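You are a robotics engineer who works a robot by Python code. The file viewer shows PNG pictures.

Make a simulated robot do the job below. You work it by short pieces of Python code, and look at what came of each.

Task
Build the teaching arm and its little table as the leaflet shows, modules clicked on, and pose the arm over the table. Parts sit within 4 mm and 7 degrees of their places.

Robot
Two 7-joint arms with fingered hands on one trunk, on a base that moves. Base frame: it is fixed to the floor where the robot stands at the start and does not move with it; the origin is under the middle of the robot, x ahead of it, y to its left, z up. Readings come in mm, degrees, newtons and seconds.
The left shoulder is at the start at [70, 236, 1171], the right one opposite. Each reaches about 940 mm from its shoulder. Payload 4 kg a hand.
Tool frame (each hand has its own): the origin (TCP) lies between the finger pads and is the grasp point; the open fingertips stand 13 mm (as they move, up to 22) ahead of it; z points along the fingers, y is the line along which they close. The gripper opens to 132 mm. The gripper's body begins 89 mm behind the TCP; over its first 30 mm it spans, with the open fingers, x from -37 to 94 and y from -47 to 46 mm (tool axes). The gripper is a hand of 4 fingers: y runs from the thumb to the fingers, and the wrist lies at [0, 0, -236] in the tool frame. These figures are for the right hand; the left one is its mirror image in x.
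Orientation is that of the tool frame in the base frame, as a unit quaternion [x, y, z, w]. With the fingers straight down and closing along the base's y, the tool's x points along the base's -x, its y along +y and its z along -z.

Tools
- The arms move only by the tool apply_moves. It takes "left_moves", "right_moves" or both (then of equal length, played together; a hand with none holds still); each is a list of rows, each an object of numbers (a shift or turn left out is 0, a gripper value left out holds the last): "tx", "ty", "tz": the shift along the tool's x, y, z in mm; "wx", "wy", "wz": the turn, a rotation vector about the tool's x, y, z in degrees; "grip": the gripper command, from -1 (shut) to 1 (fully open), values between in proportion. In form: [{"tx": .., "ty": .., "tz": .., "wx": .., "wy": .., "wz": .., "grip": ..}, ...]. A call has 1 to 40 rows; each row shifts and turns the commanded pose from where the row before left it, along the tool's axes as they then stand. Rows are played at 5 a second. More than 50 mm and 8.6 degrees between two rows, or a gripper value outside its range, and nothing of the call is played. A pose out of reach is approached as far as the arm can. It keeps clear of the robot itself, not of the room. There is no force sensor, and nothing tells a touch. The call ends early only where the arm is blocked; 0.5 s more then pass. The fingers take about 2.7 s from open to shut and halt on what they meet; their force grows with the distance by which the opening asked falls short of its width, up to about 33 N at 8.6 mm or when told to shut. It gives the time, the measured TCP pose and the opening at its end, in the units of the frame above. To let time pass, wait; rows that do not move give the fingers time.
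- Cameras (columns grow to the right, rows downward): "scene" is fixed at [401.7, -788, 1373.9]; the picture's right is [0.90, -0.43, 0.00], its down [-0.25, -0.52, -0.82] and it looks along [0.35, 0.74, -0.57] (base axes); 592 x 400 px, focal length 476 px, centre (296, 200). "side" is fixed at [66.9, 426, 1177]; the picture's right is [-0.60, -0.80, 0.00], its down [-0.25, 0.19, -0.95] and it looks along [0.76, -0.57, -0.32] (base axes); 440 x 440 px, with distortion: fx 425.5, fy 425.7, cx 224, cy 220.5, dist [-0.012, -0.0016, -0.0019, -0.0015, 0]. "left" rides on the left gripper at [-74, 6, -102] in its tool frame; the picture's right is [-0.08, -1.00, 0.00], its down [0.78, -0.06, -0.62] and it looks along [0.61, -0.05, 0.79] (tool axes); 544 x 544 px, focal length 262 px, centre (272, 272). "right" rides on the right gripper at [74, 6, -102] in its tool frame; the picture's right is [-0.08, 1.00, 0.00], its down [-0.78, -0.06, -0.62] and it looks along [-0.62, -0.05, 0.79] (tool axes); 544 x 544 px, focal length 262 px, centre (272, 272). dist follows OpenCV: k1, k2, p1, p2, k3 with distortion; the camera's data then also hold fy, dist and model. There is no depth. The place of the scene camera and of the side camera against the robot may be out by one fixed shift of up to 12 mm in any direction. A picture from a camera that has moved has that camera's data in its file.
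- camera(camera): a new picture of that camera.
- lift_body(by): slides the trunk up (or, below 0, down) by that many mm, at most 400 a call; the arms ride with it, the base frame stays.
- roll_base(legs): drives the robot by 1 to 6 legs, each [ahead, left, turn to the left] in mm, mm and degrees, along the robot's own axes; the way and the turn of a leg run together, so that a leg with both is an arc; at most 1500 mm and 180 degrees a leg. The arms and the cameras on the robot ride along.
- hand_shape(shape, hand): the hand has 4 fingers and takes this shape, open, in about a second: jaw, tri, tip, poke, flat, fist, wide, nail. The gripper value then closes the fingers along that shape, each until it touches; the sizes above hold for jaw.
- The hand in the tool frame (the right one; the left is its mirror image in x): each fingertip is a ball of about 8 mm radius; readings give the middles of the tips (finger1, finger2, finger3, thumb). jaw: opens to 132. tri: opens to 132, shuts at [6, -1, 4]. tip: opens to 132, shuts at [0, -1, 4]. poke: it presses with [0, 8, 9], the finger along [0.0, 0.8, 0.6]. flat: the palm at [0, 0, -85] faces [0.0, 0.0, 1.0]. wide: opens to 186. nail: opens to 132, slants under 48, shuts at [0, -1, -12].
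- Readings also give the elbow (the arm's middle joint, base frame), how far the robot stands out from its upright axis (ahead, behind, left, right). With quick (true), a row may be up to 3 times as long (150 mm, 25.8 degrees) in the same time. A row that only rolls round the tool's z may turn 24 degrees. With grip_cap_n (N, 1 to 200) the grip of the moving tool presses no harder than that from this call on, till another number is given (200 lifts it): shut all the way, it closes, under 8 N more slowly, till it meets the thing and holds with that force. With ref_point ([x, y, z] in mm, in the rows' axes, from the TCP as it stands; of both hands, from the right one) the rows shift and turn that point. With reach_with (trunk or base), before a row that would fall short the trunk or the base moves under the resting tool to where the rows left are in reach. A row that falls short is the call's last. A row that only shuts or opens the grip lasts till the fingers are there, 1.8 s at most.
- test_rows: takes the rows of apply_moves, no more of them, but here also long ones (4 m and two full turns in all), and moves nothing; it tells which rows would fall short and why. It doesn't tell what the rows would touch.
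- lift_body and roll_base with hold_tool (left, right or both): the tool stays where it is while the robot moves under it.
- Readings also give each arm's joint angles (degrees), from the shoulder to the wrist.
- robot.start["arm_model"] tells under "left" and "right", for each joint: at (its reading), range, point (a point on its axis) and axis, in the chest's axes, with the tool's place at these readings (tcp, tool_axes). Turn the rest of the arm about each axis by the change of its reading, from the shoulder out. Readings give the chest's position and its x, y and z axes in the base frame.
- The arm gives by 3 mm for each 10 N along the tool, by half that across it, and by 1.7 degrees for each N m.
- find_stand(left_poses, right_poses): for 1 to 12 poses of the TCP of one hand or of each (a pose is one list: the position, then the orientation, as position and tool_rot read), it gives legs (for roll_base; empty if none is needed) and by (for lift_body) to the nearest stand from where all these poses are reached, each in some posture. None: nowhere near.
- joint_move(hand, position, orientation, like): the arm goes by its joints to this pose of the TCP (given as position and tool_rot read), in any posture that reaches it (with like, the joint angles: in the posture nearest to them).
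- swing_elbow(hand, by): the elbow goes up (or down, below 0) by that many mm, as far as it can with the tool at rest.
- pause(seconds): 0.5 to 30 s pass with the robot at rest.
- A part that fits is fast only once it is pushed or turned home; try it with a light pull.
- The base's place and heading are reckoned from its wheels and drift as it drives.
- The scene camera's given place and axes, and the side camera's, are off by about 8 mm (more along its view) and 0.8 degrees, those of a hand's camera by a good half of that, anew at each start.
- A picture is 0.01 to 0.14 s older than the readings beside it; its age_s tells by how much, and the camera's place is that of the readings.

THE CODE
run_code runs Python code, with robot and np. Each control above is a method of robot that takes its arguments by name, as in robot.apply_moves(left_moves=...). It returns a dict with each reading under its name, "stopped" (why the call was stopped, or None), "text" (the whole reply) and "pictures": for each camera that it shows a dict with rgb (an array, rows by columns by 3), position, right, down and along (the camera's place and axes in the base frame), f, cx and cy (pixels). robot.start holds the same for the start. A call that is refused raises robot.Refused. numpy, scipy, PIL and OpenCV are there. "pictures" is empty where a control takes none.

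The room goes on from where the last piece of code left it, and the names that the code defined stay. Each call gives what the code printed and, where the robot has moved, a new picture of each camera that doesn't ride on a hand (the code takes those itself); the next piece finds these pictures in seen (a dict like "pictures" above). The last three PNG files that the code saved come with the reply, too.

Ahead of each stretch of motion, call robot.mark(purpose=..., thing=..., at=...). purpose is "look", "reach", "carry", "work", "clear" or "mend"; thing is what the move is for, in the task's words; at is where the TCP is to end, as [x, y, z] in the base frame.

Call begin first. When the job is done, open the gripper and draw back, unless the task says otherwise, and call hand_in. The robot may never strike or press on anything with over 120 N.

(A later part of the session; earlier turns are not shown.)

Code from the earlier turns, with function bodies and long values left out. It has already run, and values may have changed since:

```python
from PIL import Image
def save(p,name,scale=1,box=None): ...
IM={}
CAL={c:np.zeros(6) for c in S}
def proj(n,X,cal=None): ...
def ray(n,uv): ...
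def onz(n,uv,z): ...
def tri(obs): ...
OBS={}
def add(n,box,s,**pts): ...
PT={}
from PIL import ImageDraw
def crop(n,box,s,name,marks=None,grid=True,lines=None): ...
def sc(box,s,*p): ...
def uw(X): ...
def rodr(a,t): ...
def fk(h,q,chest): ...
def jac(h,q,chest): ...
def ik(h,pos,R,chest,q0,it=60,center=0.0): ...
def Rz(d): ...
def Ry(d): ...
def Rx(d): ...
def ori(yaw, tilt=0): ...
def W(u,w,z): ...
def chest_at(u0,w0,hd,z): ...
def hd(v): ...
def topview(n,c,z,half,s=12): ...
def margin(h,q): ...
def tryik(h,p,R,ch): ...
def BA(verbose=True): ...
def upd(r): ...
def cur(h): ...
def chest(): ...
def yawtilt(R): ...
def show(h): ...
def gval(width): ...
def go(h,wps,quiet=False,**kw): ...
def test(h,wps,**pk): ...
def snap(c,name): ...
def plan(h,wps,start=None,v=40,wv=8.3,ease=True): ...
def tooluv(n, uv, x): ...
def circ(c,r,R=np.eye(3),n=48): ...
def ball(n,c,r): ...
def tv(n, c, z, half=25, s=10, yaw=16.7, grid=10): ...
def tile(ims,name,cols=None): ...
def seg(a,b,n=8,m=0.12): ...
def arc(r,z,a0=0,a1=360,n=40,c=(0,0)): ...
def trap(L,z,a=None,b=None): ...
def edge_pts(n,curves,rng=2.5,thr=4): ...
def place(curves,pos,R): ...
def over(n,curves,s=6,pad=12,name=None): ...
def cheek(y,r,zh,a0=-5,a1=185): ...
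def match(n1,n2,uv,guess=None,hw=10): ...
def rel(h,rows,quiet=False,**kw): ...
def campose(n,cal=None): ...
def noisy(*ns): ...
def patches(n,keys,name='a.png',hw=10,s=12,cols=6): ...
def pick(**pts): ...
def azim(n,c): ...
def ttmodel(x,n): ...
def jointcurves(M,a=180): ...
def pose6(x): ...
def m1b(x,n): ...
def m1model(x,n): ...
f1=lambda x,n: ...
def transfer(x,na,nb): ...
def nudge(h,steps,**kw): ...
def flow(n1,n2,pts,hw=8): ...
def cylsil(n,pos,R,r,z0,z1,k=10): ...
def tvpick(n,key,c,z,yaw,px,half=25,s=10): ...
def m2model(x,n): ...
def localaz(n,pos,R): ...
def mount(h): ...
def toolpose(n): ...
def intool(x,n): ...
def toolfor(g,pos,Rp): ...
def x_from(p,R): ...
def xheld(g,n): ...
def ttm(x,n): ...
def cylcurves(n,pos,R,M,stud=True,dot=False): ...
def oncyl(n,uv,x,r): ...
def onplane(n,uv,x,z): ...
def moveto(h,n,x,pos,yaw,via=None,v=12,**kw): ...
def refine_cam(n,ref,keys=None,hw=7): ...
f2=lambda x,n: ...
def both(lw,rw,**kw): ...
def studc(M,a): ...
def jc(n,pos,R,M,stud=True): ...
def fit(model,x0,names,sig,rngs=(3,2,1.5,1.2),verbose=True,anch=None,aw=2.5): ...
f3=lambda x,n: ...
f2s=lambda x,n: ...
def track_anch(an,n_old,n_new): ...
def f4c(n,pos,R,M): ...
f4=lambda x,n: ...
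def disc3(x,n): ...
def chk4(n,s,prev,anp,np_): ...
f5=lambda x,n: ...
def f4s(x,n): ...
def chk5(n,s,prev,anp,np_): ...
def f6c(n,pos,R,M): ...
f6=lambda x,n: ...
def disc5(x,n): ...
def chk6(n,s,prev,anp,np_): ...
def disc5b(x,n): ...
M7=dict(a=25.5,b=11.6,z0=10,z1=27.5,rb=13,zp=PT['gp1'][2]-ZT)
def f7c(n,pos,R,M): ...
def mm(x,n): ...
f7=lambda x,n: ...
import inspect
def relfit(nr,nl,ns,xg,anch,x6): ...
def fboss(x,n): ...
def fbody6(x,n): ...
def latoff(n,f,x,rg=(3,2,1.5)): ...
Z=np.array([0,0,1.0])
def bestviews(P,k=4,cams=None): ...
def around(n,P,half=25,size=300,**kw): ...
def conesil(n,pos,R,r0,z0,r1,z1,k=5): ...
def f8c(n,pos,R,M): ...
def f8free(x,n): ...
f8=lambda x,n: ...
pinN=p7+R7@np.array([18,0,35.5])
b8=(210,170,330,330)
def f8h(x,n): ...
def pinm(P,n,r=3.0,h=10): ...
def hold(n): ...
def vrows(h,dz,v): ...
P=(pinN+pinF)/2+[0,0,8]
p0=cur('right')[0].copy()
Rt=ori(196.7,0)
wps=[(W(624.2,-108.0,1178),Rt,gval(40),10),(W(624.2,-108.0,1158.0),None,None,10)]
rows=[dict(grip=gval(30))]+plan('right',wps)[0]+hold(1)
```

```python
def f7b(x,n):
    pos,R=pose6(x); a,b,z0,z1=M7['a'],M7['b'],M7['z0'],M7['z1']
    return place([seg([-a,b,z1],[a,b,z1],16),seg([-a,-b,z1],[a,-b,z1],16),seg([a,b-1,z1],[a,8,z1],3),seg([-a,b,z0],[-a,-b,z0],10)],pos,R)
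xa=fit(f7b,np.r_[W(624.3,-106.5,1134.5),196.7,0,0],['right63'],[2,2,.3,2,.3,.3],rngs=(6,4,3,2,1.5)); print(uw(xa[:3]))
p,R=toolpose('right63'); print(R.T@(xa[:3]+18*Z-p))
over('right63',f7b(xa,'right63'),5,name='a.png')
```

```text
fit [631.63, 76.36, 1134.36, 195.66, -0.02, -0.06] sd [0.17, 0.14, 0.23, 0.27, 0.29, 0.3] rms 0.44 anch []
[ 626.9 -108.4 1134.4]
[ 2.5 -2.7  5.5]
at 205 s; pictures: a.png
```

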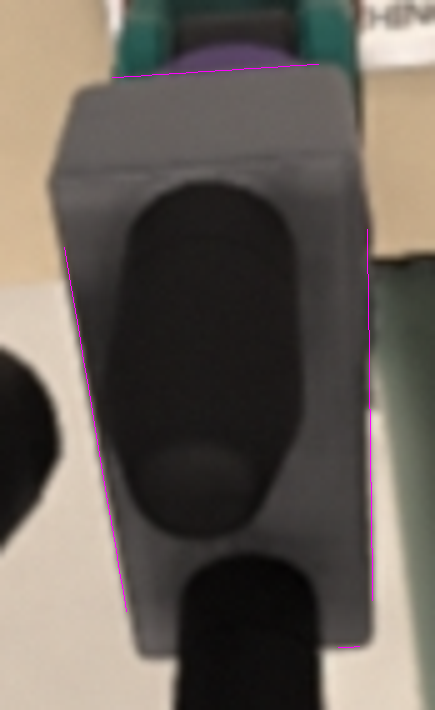

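```python
p0=cur('right')[0].copy()
rows=[dict(tx=2.3,ty=-2.0,grip=gval(32)),dict(tx=0.0),dict(grip=gval(13))]+vrows('right',-11.0,2.3)+hold(2)
r=upd(robot.apply_moves(right_moves=rows)); show('right'); print('moved',uw(cur('right')[0]-p0))
snap('right','right64'); snap('left','left71'); snap('side','side82')
r=upd(robot.apply_moves(right_moves=vrows('right',9.0,3.1)+hold(1))); show('right')
snap('side','side83')
r=upd(robot.apply_moves(right_moves=hold(2)+vrows('right',6.5,2.2)+hold(2),grip_cap_n=4)); show('right')
snap('right','right65'); snap('left','left72'); snap('side','side84')
bx=(155,50,225,330)
tile([crop(n,bx,5,None) for n in ['side81','side82','side83','side84']],'a.png')
for y in (90,115,135,175,205,245,272):
    uv=np.array([190.,y]); print(y,[np.round(match('side81',n,uv,uv,9)-uv,2).tolist() for n in ['side82','side83','side84']])
tile([crop(n,(190,130,350,330),3.5,None) for n in ['right64','right65']],'b.png')
```

```text
right t 207.0 stopped None uw [ 628.3 -106.5 1155.8] yaw/tilt/roll [-163.32, -0.37, -0.18] w 26.2 
  q [111.5, -15.5, -105.3, 90.6, -68.4, 20.2, -71.8] elbow [ 619.1 -385.6 1550.5] chest z 1439.6 
  tips [[22.6, 89.5, -0.8], [-0.1, 16.2, 2.7], [-23.2, 78.2, 2.5], [-0.2, -18.2, 0.8]]
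moved [ 4.9  3.7 -1.8]
right t 207.9 stopped None uw [ 626.5 -108.5 1157.3] yaw/tilt/roll [-163.32, -0.08, 0.24] w 25.9 
  q [111.8, -15.4, -105.0, 91.0, -68.7, 20.4, -71.6] elbow [ 615.8 -387.5 1555.1] chest z 1439.3 
  tips [[22.6, 89.5, -0.8], [-0.1, 16.2, 2.7], [-23.2, 78.2, 2.5], [-0.3, -18.2, 2.5]]
right t 209.8 stopped None uw [ 627.1 -106.7 1161.7] yaw/tilt/roll [-163.32, -0.1, 0.13] w 21.7 
  q [112.2, -15.1, -104.5, 91.3, -68.9, 20.7, -71.5] elbow [ 617.3 -389.4 1557.6] chest z 1439.6 
  tips [[23.3, 84.3, 0.8], [0.4, 18.0, 5.2], [-23.2, 84.0, 0.0], [0.4, -21.0, 4.0]]
90 [[-0.15, -0.08], [0.46, -0.15], [0.41, -0.14]]
115 [[-0.31, 0.16], [0.02, 0.03], [0.18, -0.1]]
135 [[-0.35, -0.09], [0.01, -0.12], [0.16, -0.11]]
175 [[-0.12, 0.03], [-0.07, 0.07], [-0.04, -0.06]]
205 [[-0.13, 0.02], [-0.01, -0.06], [0.06, -0.09]]
245 [[-0.11, -2.39], [0.14, -0.96], [0.09, 0.5]]
272 [[0.01, 0.01], [0.03, -0.01], [0.0, -0.01]]
at 210 s; pictures: scene, side, a.png, b.png
```

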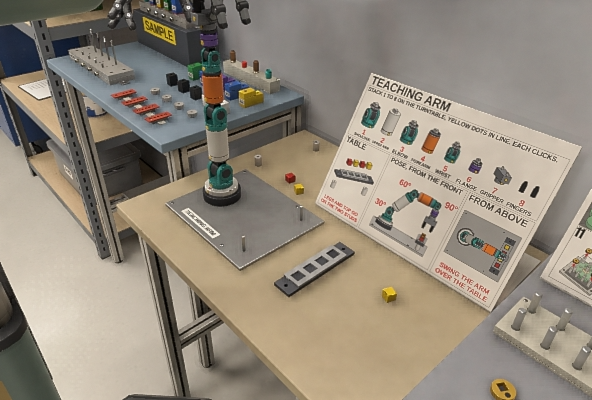

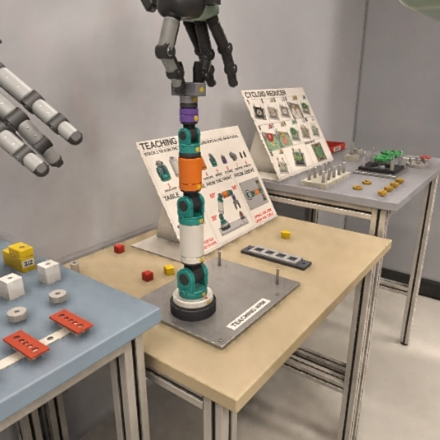

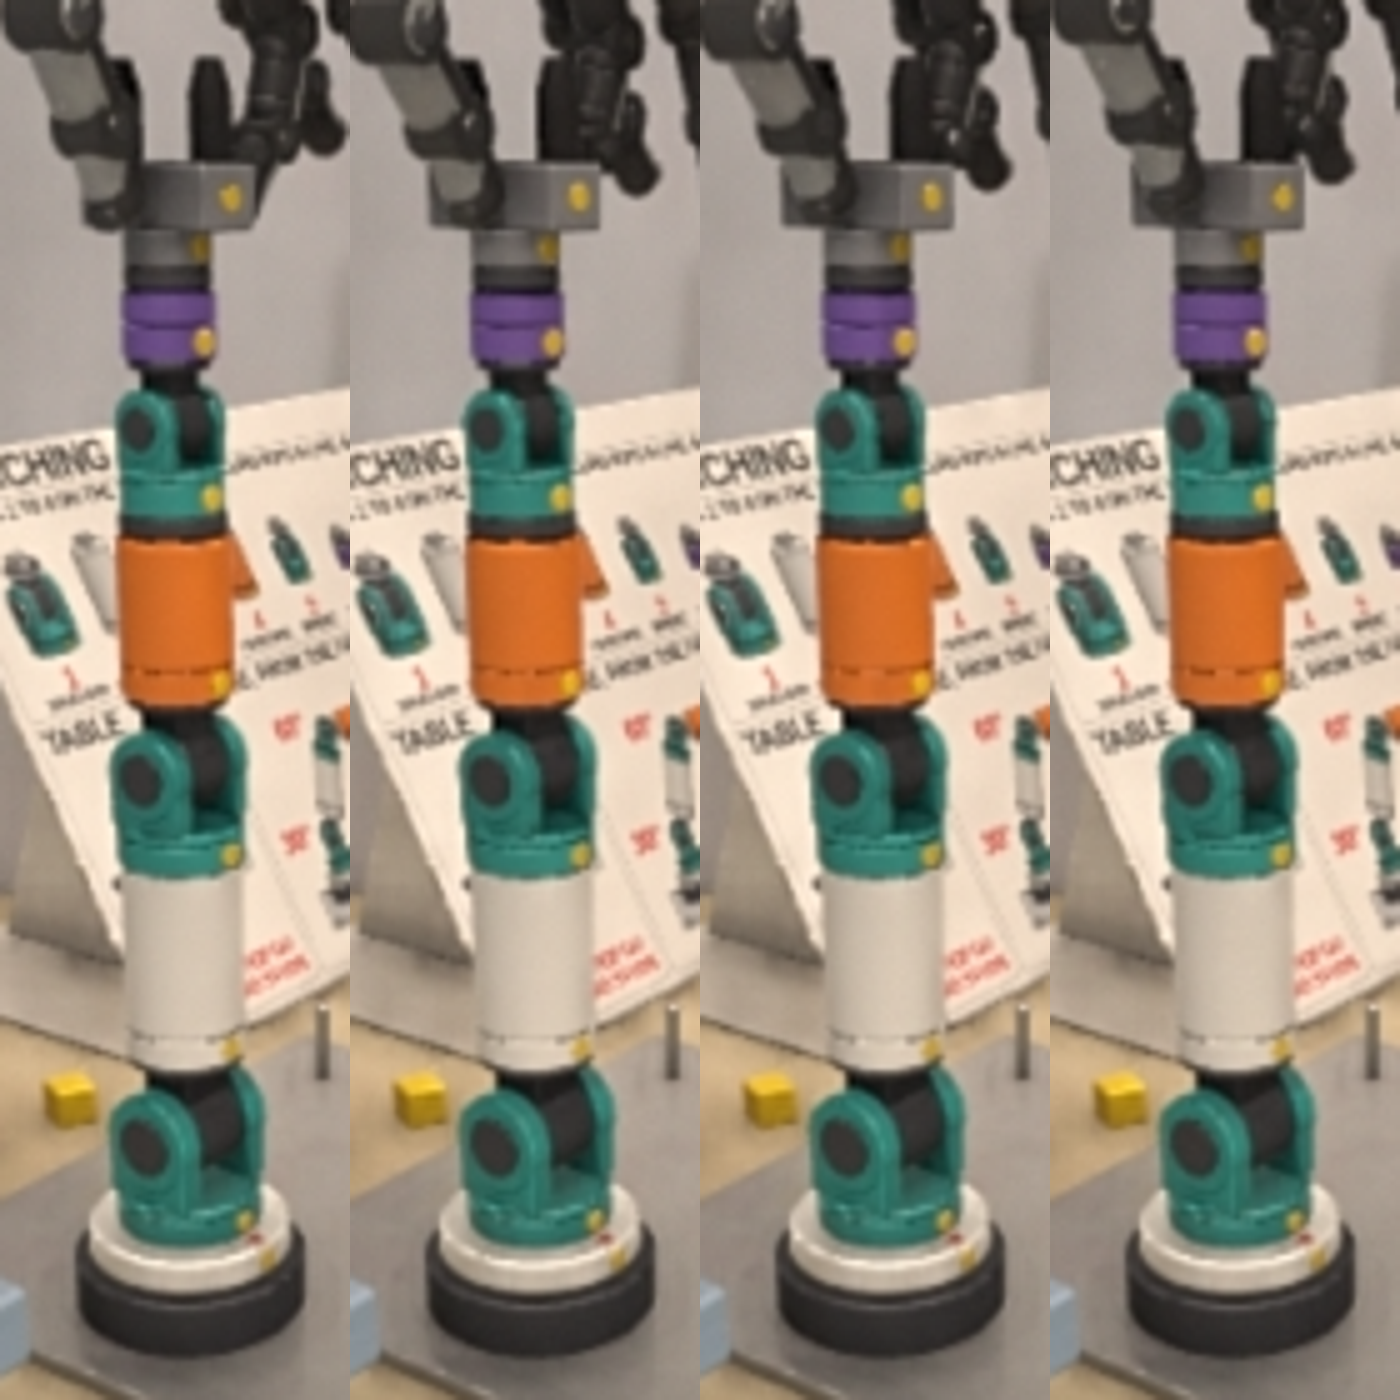

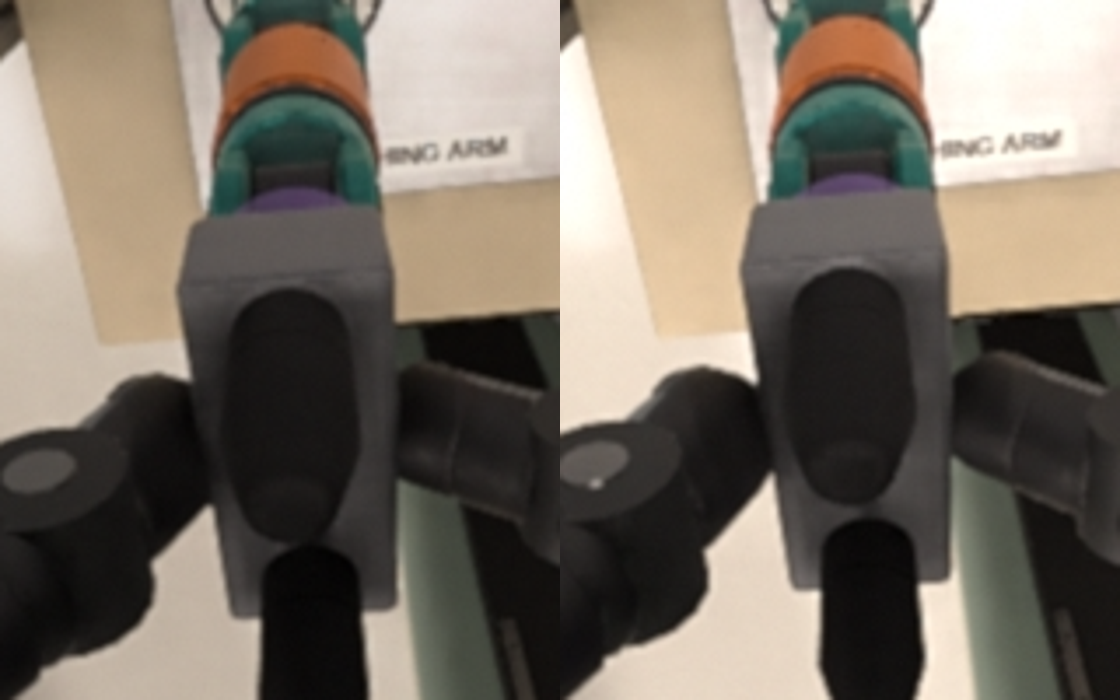

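```python
print({k:np.round(uw(v),1).tolist() for k,v in PT.items()})
ims=[]
for k in ['red1t','yel1t','red2t','yel2t','L1t','L2t']:
    bv=[]
    for s,n in bestviews(PT[k],200,cams=('left','right')):
        uv=proj(n,PT[k]).astype(int); c=IM[n][1]['rgb'][uv[1],uv[0]].astype(int)
        o=campose(n)[0]; el=np.degrees(np.arctan2(o[2]-PT[k][2],np.linalg.norm((o-PT[k])[:2])))
        if c.max()>120 and el>25 and (k[0]=='L' or c[0]-c[2]>70): bv.append((s,n,round(el)))
    print(k,bv[:8])
    for s,n,el in bv[:6]:
        im=tv(n,PT[k],PT[k][2],25,6); ImageDraw.Draw(im).text((3,3),k+' '+n,fill=(0,0,255)); ims.append(im)
    ims+=[Image.new('RGB',(300,300))]*(6-len(bv[:6]))
tile(ims,'a.png',6)
```

```text
{'cNR': [519.5, -320.9, 768.0], 'cFR': [736.7, -318.8, 768.5], 'cNL': [516.4, -49.4, 768.6], 'sNt': [554.1, -286.5, 804.1], 'sNb': [553.8, -286.8, 769.2], 'sFt': [701.6, -284.8, 804.1], 'sFb': [701.9, -284.8, 769.1], 'scNR': [529.6, -247.1, 770.0], 'scFR': [725.6, -244.7, 770.3], 'hN': [555.8, -408.9, 769.1], 'hF': [703.3, -405.9, 769.1], 'fAt': [480.9, -272.6, 790.1], 'fBt': [499.6, -385.5, 790.1], 'red1': [790.2, -148.2, 770.9], 'yel1': [774.4, -197.2, 770.9], 'tt': [628.5, -107.6, 810.9], 'yel2': [676.8, -542.3, 770.9], 'gp1': [505.1, -588.1, 797.6], 'gp2': [514.7, -553.4, 797.9], 'scNL': [527.6, -59.9, 770.2], 'tNL': [434.2, 24.7, 755.9], 'm2t': [843.1, -46.6, 838.1], 'm1t': [928.8, -143.1, 834.1], 'L2t': [941.3, -76.1, 784.5], 'm6t': [841.6, -215.0, 797.1], 'm3t': [589.2, -573.1, 826.1], 'm5t': [615.7, -474.0, 816.3], 'cFL': [734.0, -46.3, 768.4], 'scFL': [723.6, -57.6, 770.1], 'L1t': [777.8, -39.5, 784.6], 'ttarrow': [595.6, -107.1, 803.7], 'red1t': [789.9, -148.6, 778.2], 'yel1t': [774.0, -196.9, 778.3], 'yel2t': [676.2, -542.0, 778.1], 'red2t': [952.8, -209.6, 778.3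], 'k1a': [917.5, -135.1, 834.2], 'k1b': [937.1, -131.9, 834.0], 'footc': [960.1, -252.0, 763.3], 'm4t': [922.0, -17.4, 828.6], 'lfBR': [778.5, -676.1, 767.9], 'k3a': [596.7, -581.3, 826.8], 'k3b': [597.6, -565.7, 826.8], 'dot3': [567.0, -572.4, 767.6], 'k5a': [621.3, -468.2, 816.8], 'k5b': [609.1, -468.1, 816.8], 'dot5': [615.4, -491.2, 766.4]}
red1t [(np.float64(2.68), 'left27', 52), (np.float64(2.24), 'left28', 28), (np.float64(1.29), 'tmp', 83), (np.float64(1.29), 'left1', 83), (np.float64(1.28), 'left29', 45), (np.float64(1.19), 'left2', 63), (np.float64(1.06), 'left10', 38), (np.float64(0.91), 'left25', 61)]
yel1t [(np.float64(1.58), 'left27', 44), (np.float64(1.2), 'left1', 76), (np.float64(1.19), 'tmp', 76), (np.float64(1.09), 'left25', 64), (np.float64(1.08), 'left24', 63), (np.float64(1.08), 'left23', 63), (np.float64(1.07), 'left22', 64), (np.float64(1.01), 'left21', 64)]
red2t [(np.float64(3.13), 'left29', 53), (np.float64(2.82), 'left27', 49), (np.float64(1.08), 'left25', 45), (np.float64(1.06), 'left24', 45), (np.float64(1.06), 'left23', 45), (np.float64(1.05), 'left22', 45), (np.float64(0.97), 'left21', 46), (np.float64(0.93), 'left26', 43)]
yel2t [(np.float64(3.89), 'right11', 60), (np.float64(3.84), 'right12', 59), (np.float64(2.17), 'right10', 71), (np.float64(1.6), 'right20', 26), (np.float64(1.57), 'right19', 27), (np.float64(1.48), 'right4', 36), (np.float64(1.46), 'right3', 36), (np.float64(1.2), 'right18', 38)]
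L1t [(np.float64(0.6), 'left33', 56), (np.float64(0.59), 'left34', 57), (np.float64(0.59), 'left32', 56)]
L2t [(np.float64(0.57), 'right8', 36)]
at 210 s; pictures: a.png
```

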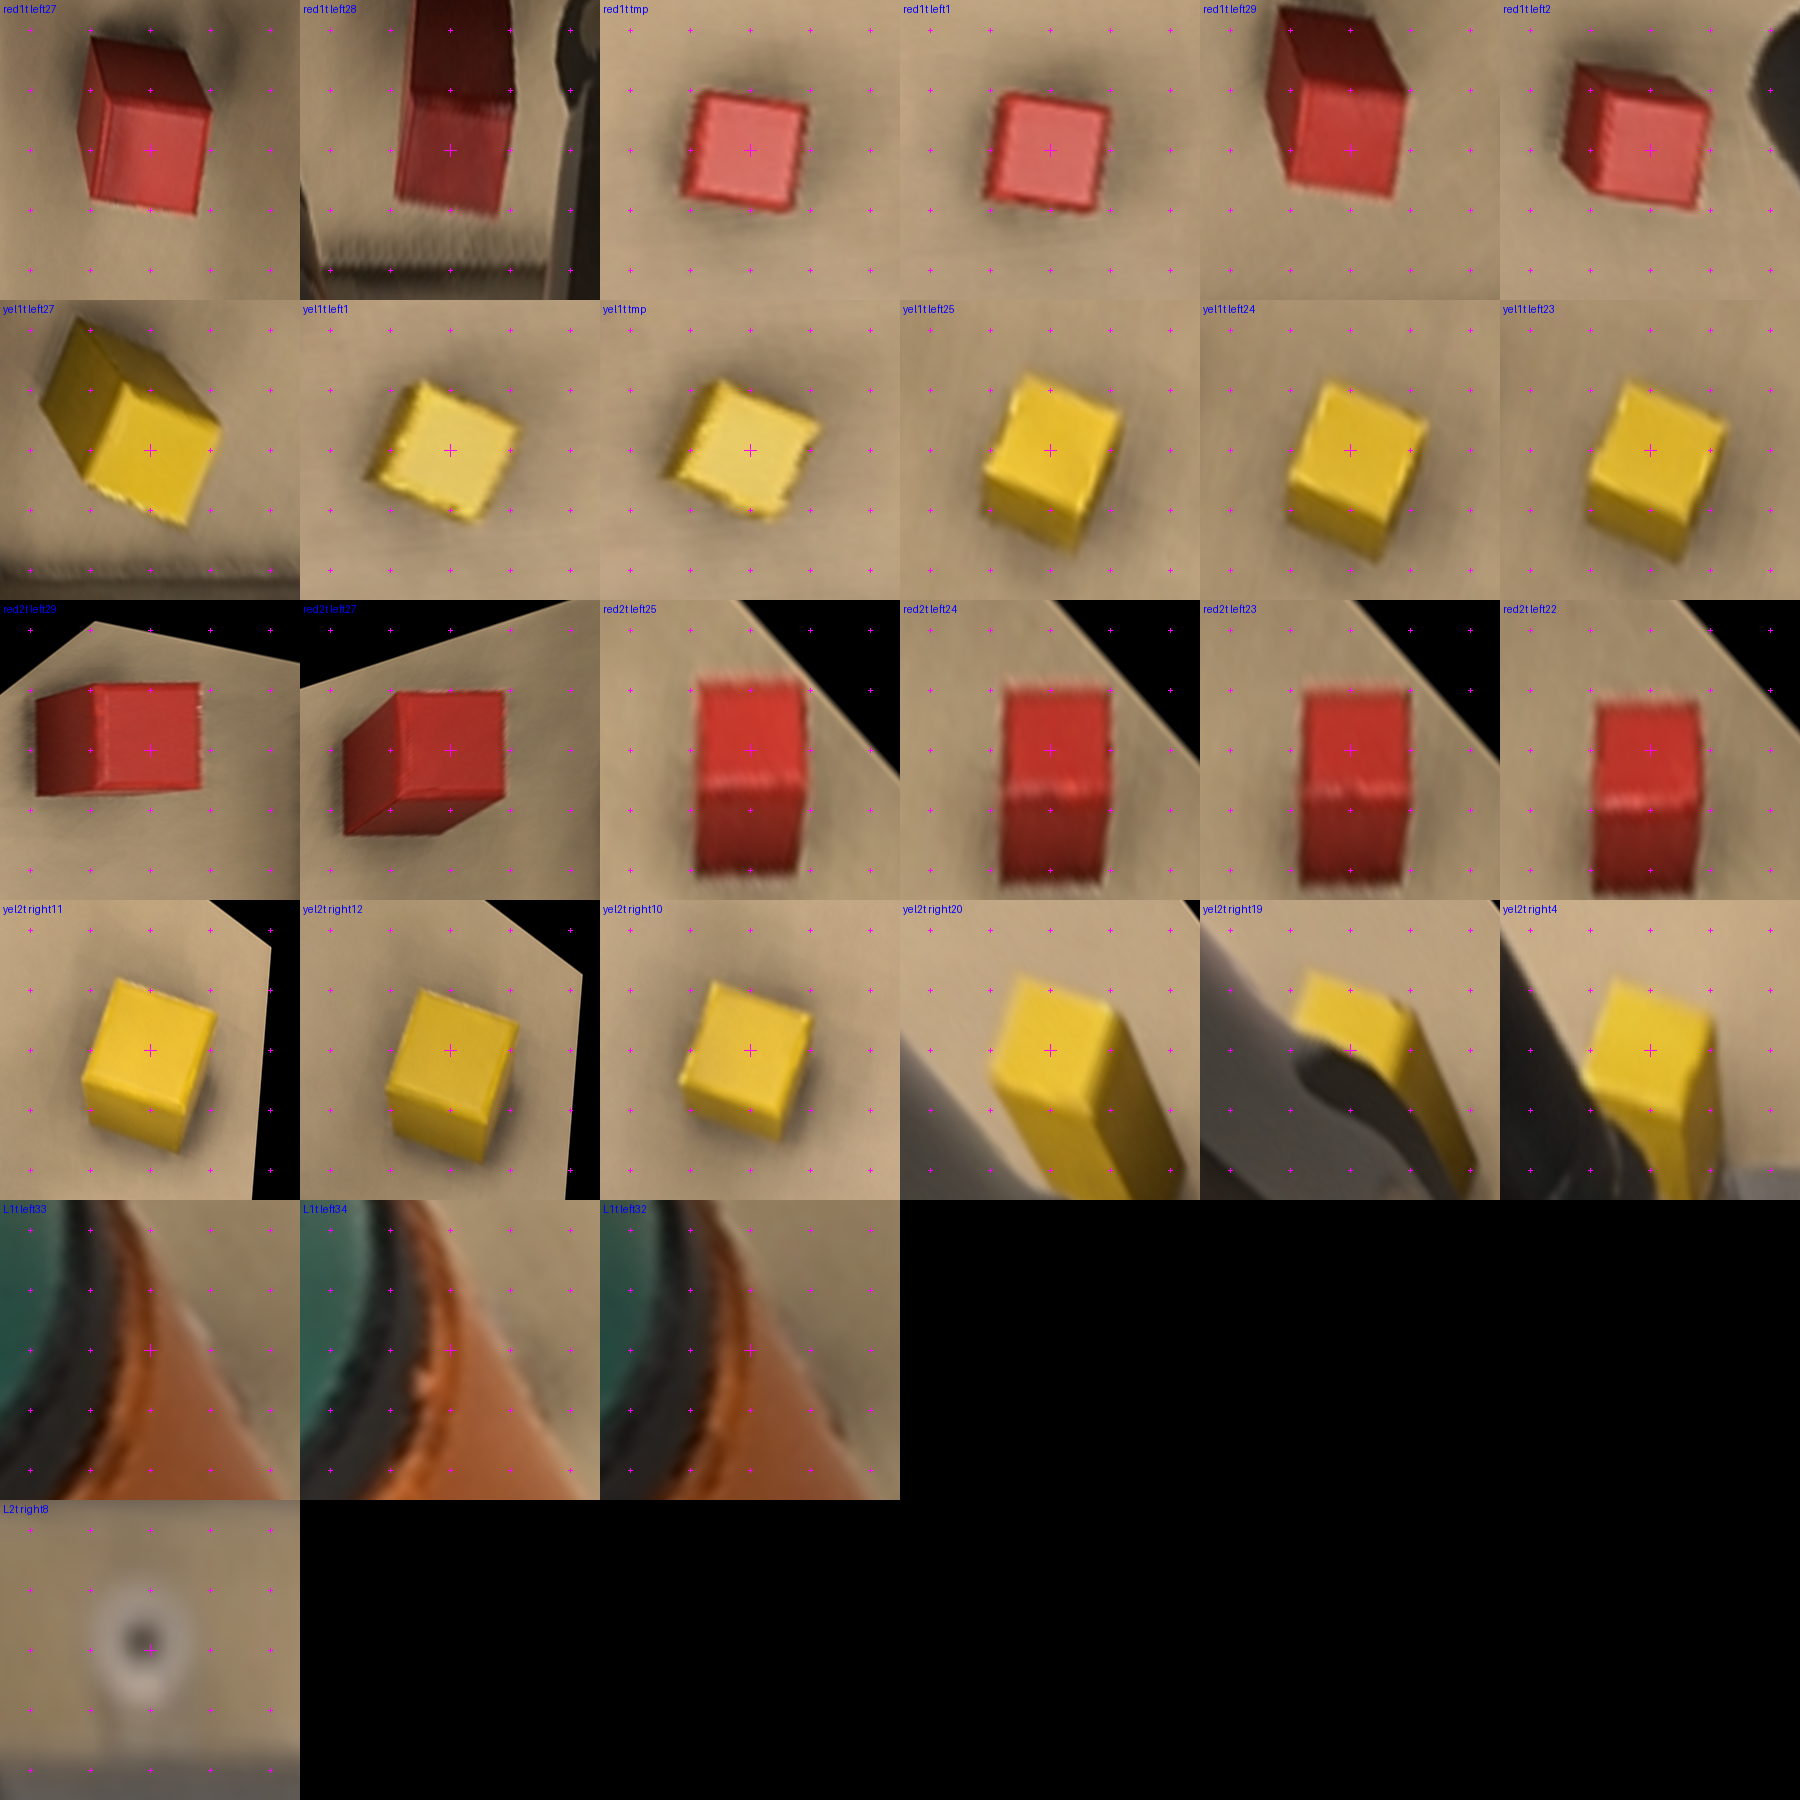

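```python
def cubecurves(n,pos,R,a,h,top=True):
    o=R.T@(campose(n)[0]-pos); C=[]; m=a-1.5
    vis={(0,1):o[0]>a,(0,-1):o[0]<-a,(1,1):o[1]>a,(1,-1):o[1]<-a}
    def P(ax,s,t,z): return [s*a,t,z] if ax==0 else [t,s*a,z]
    for (ax,s),v in vis.items():
        if v: C.append(seg(P(ax,s,-m,0),P(ax,s,m,0),8))
        else: C.append(seg(P(ax,s,-m,h),P(ax,s,m,h),8))
    for sx in (1,-1):
        for sy in (1,-1):
            if vis[(0,sx)]!=vis[(1,sy)]: C.append(seg([sx*a,sy*a,1.5],[sx*a,sy*a,h-1.5],6))
    return C
def fcubefree(x,n):
    pos=np.array(x[:3]); R=Rz(x[3]); return place(cubecurves(n,pos,R,x[4],x[5]),pos,R)
CU={}
for k,yw,vs in [('red1',-8.5,['left27','left1','left2','left21']),('yel1',-24,['left27','left1','left24','left21']),('red2',1,['left27','left29','left24']),('yel2',-20,['right10','right11','right12'])]:
    try:
        CU[k]=fit(fcubefree,[*PT[k+'t'][:2],761.5,16.7+yw,8.8,17.3],vs,[2,2,.5,3,.5,1]); print(k,uw(CU[k][:3]),CU[k][3]-16.7)
    except Exception as ex: print(k,ex)
ims=[]
for k in ['L1t','L2t']:
    print(k,list(OBS[k]),bestviews(PT[k],8))
    ims+=[around(n,PT[k]-10*Z,22,300) for s,n in bestviews(PT[k],12)]
tile(ims,'a.png',6)
c=(PT['hN']+PT['hF'])/2
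print(bestviews(c,12,cams=('right',)))
tile([tv(n,c,772,100,3) for n in ['right21','right1','right10','right18','right27','right0']],'b.png',3)
```

```text
fit [799.2, 84.54, 762.79, 7.84, 8.81, 16.14] sd [0.06, 0.05, 0.2, 0.48, 0.04, 0.26] rms 0.29 anch []
red1 [ 789.8 -148.7  762.8] -8.864570413321086
fit [797.76, 33.58, 762.36, -5.02, 8.53, 17.09] sd [0.07, 0.07, 0.19, 0.72, 0.06, 0.27] rms 0.46 anch []
yel1 [ 773.8 -197.1  762.4] -21.71506447476704
fit [975.53, 72.03, 759.11, 17.41, 8.84, 16.84] sd [0.09, 0.09, 0.2, 0.5, 0.04, 0.21] rms 0.47 anch []
red2 [ 955.1 -211.3  759.1] 0.7127735101055812
fit [803.43, -324.6, 761.64, -1.66, 8.61, 17.31] sd [0.17, 0.06, 0.39, 0.44, 0.05, 0.28] rms 0.47 anch []
yel2 [ 676.3 -541.8  761.6] -18.362924687041822
L1t ['scene0', 'left1', 'left9', 'left18', 'right10', 'left26', 'right13', 'left35'] [(np.float64(2.29), 'left29'), (np.float64(1.44), 'left18'), (np.float64(1.39), 'left11'), (np.float64(1.39), 'left10'), (np.float64(1.29), 'tmp'), (np.float64(1.29), 'left1'), (np.float64(1.18), 'left26'), (np.float64(1.11), 'left9')]
L2t ['scene0', 'side0', 'left2', 'left9', 'left12', 'left18', 'right5', 'left19', 'left21', 'left26', 'left30', 'left35'] [(np.float64(3.34), 'left10'), (np.float64(3.32), 'left11'), (np.float64(3.19), 'left4'), (np.float64(3.14), 'left3'), (np.float64(2.72), 'left19'), (np.float64(2.7), 'left20'), (np.float64(2.24), 'left9'), (np.float64(1.56), 'left2')]
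[(np.float64(1.5), 'right1'), (np.float64(1.48), 'right11'), (np.float64(1.47), 'right12'), (np.float64(1.32), 'right2'), (np.float64(1.11), 'right20'), (np.float64(1.09), 'right19'), (np.float64(1.08), 'right10'), (np.float64(1.01), 'right5'), (np.float64(0.82), 'right18'), (np.float64(0.81), 'right64'), (np.float64(0.81), 'right63'), (np.float64(0.81), 'right61')]
at 210 s; pictures: a.png, b.png
```

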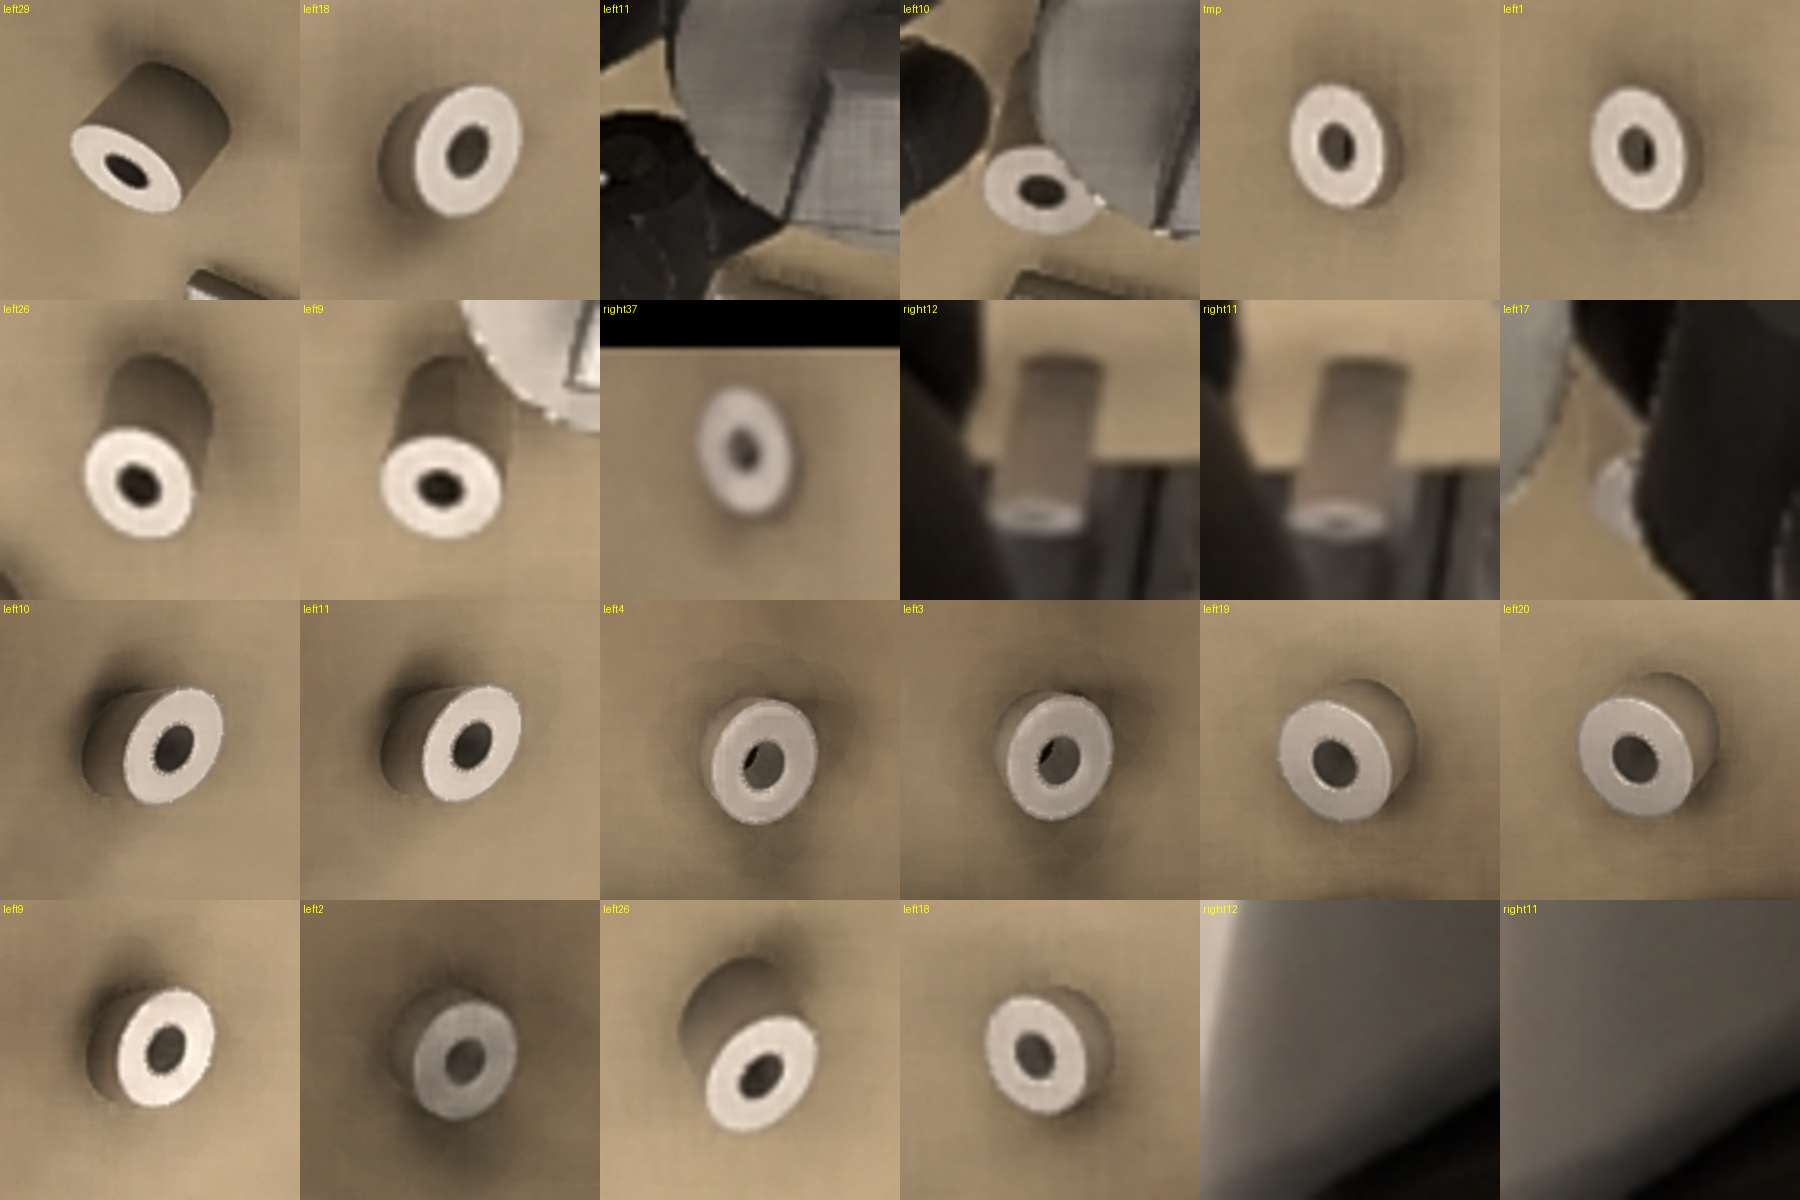

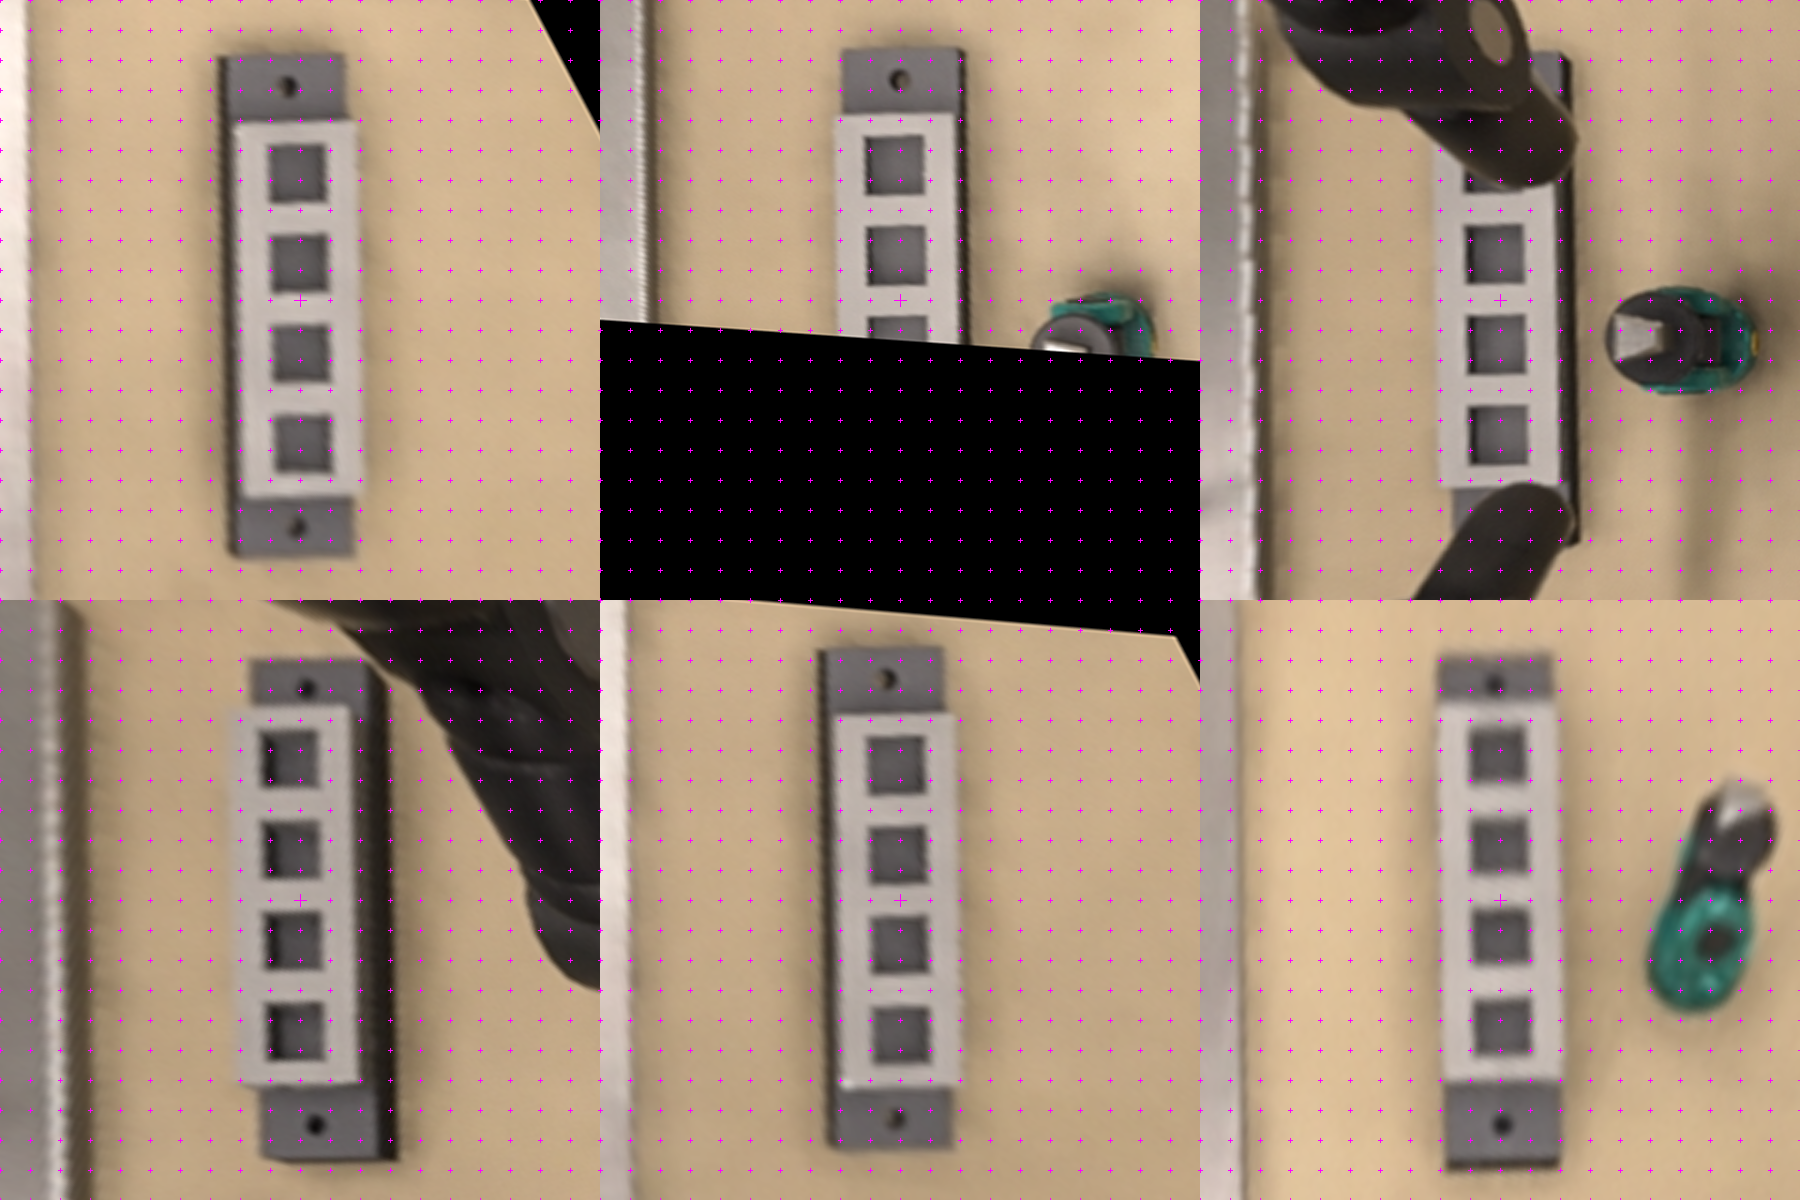

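```python
LF=[W(765,-259,767),W(912,-259,1031),W(925,-677,1031),W(778,-677,767),W(765,-259,767)]
L=[np.vstack([np.linspace(a,b,10) for a,b in zip(LF[:-1],LF[1:])]),np.linspace(W(765,-255,763),W(960,-252,763),10)]
tile([crop('left48',(270,60,544,420),2.4,None,lines=L),crop('left21',(0,0,544,544),1.6,None,lines=L)],'a.png')
tile([crop('side47',(90,110,310,300),4,None,lines=L),crop('left29',(0,0,544,544),1.5,None,lines=L)],'b.png')
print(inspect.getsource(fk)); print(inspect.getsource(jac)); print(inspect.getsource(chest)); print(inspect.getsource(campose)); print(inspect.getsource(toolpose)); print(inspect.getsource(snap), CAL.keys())
```

```text
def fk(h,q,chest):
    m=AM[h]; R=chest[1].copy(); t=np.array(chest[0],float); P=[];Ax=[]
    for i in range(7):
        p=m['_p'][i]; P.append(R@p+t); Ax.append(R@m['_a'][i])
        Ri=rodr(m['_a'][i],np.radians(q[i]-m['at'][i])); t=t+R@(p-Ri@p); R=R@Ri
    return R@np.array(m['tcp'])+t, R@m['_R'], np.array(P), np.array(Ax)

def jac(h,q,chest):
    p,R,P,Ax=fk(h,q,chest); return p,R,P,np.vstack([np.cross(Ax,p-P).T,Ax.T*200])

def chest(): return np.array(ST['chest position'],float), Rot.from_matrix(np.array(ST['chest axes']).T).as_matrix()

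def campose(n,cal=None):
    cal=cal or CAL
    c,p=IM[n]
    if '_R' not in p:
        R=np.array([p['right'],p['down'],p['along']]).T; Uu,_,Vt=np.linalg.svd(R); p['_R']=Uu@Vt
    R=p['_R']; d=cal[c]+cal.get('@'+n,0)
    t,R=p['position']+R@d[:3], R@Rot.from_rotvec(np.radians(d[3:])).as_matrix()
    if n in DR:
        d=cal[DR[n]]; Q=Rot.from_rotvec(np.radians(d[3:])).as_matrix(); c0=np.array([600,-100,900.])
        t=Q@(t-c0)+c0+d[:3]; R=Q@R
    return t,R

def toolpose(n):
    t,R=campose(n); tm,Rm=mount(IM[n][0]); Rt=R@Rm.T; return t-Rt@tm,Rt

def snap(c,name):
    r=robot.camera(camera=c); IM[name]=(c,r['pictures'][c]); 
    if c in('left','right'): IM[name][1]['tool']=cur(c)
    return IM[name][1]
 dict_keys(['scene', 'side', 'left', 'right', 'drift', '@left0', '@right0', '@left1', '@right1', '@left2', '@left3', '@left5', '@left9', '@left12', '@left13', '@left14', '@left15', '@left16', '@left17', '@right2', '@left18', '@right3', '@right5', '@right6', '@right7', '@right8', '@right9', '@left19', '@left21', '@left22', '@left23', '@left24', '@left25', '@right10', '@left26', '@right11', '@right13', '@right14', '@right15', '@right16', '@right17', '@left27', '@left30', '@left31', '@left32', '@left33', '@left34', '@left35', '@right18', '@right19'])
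at 210 s; pictures: a.png, b.png
```

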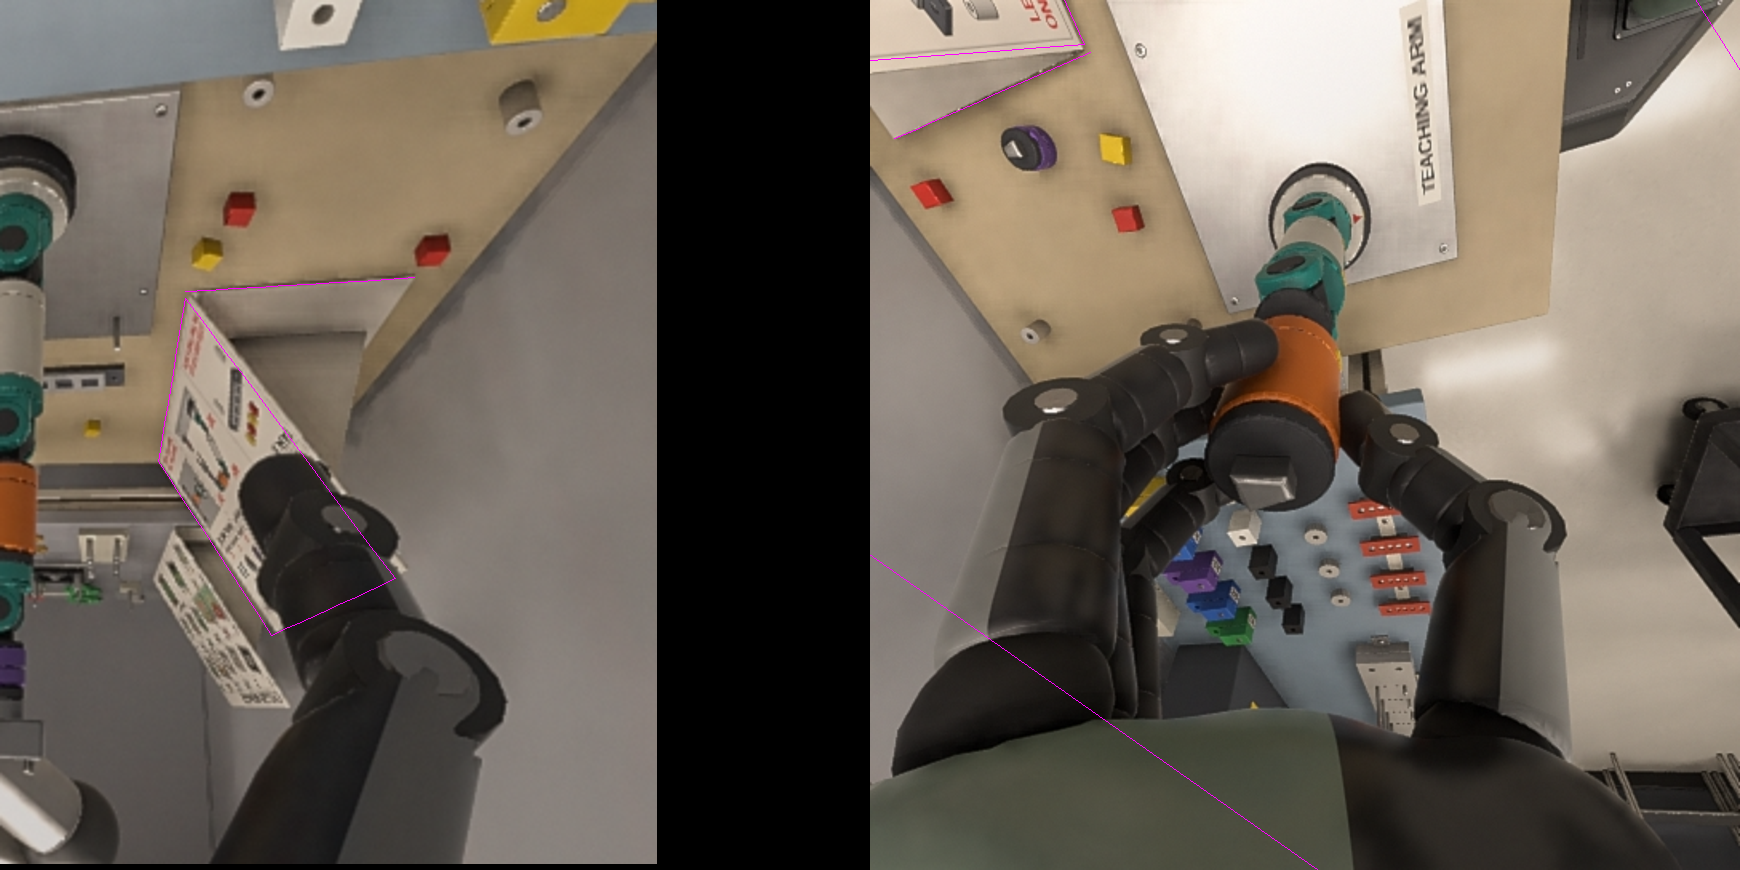

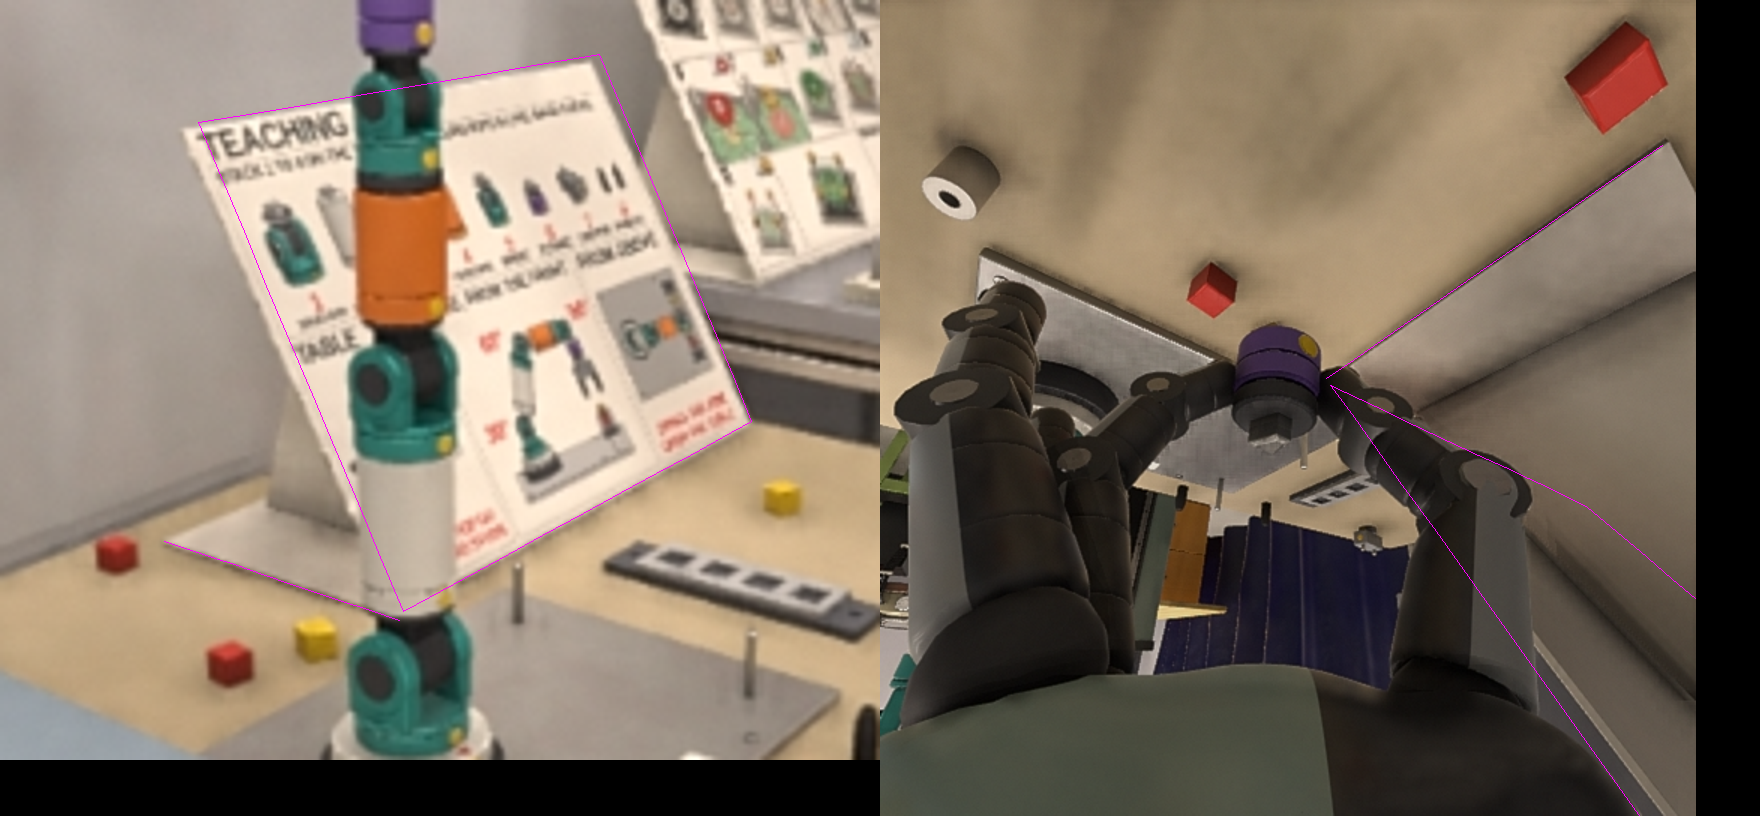

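```python
snap('scene','scene37'); snap('side','side85')
tile([crop('scene37',(300,55,420,245),4,None),crop('scene37',(470,130,592,320),4,None),crop('side85',(120,110,290,280),4,None)],'a.png')
crop('side55',(250,0,420,320),3,'b.png')
```

```text
at 210 s; pictures: b.png
```

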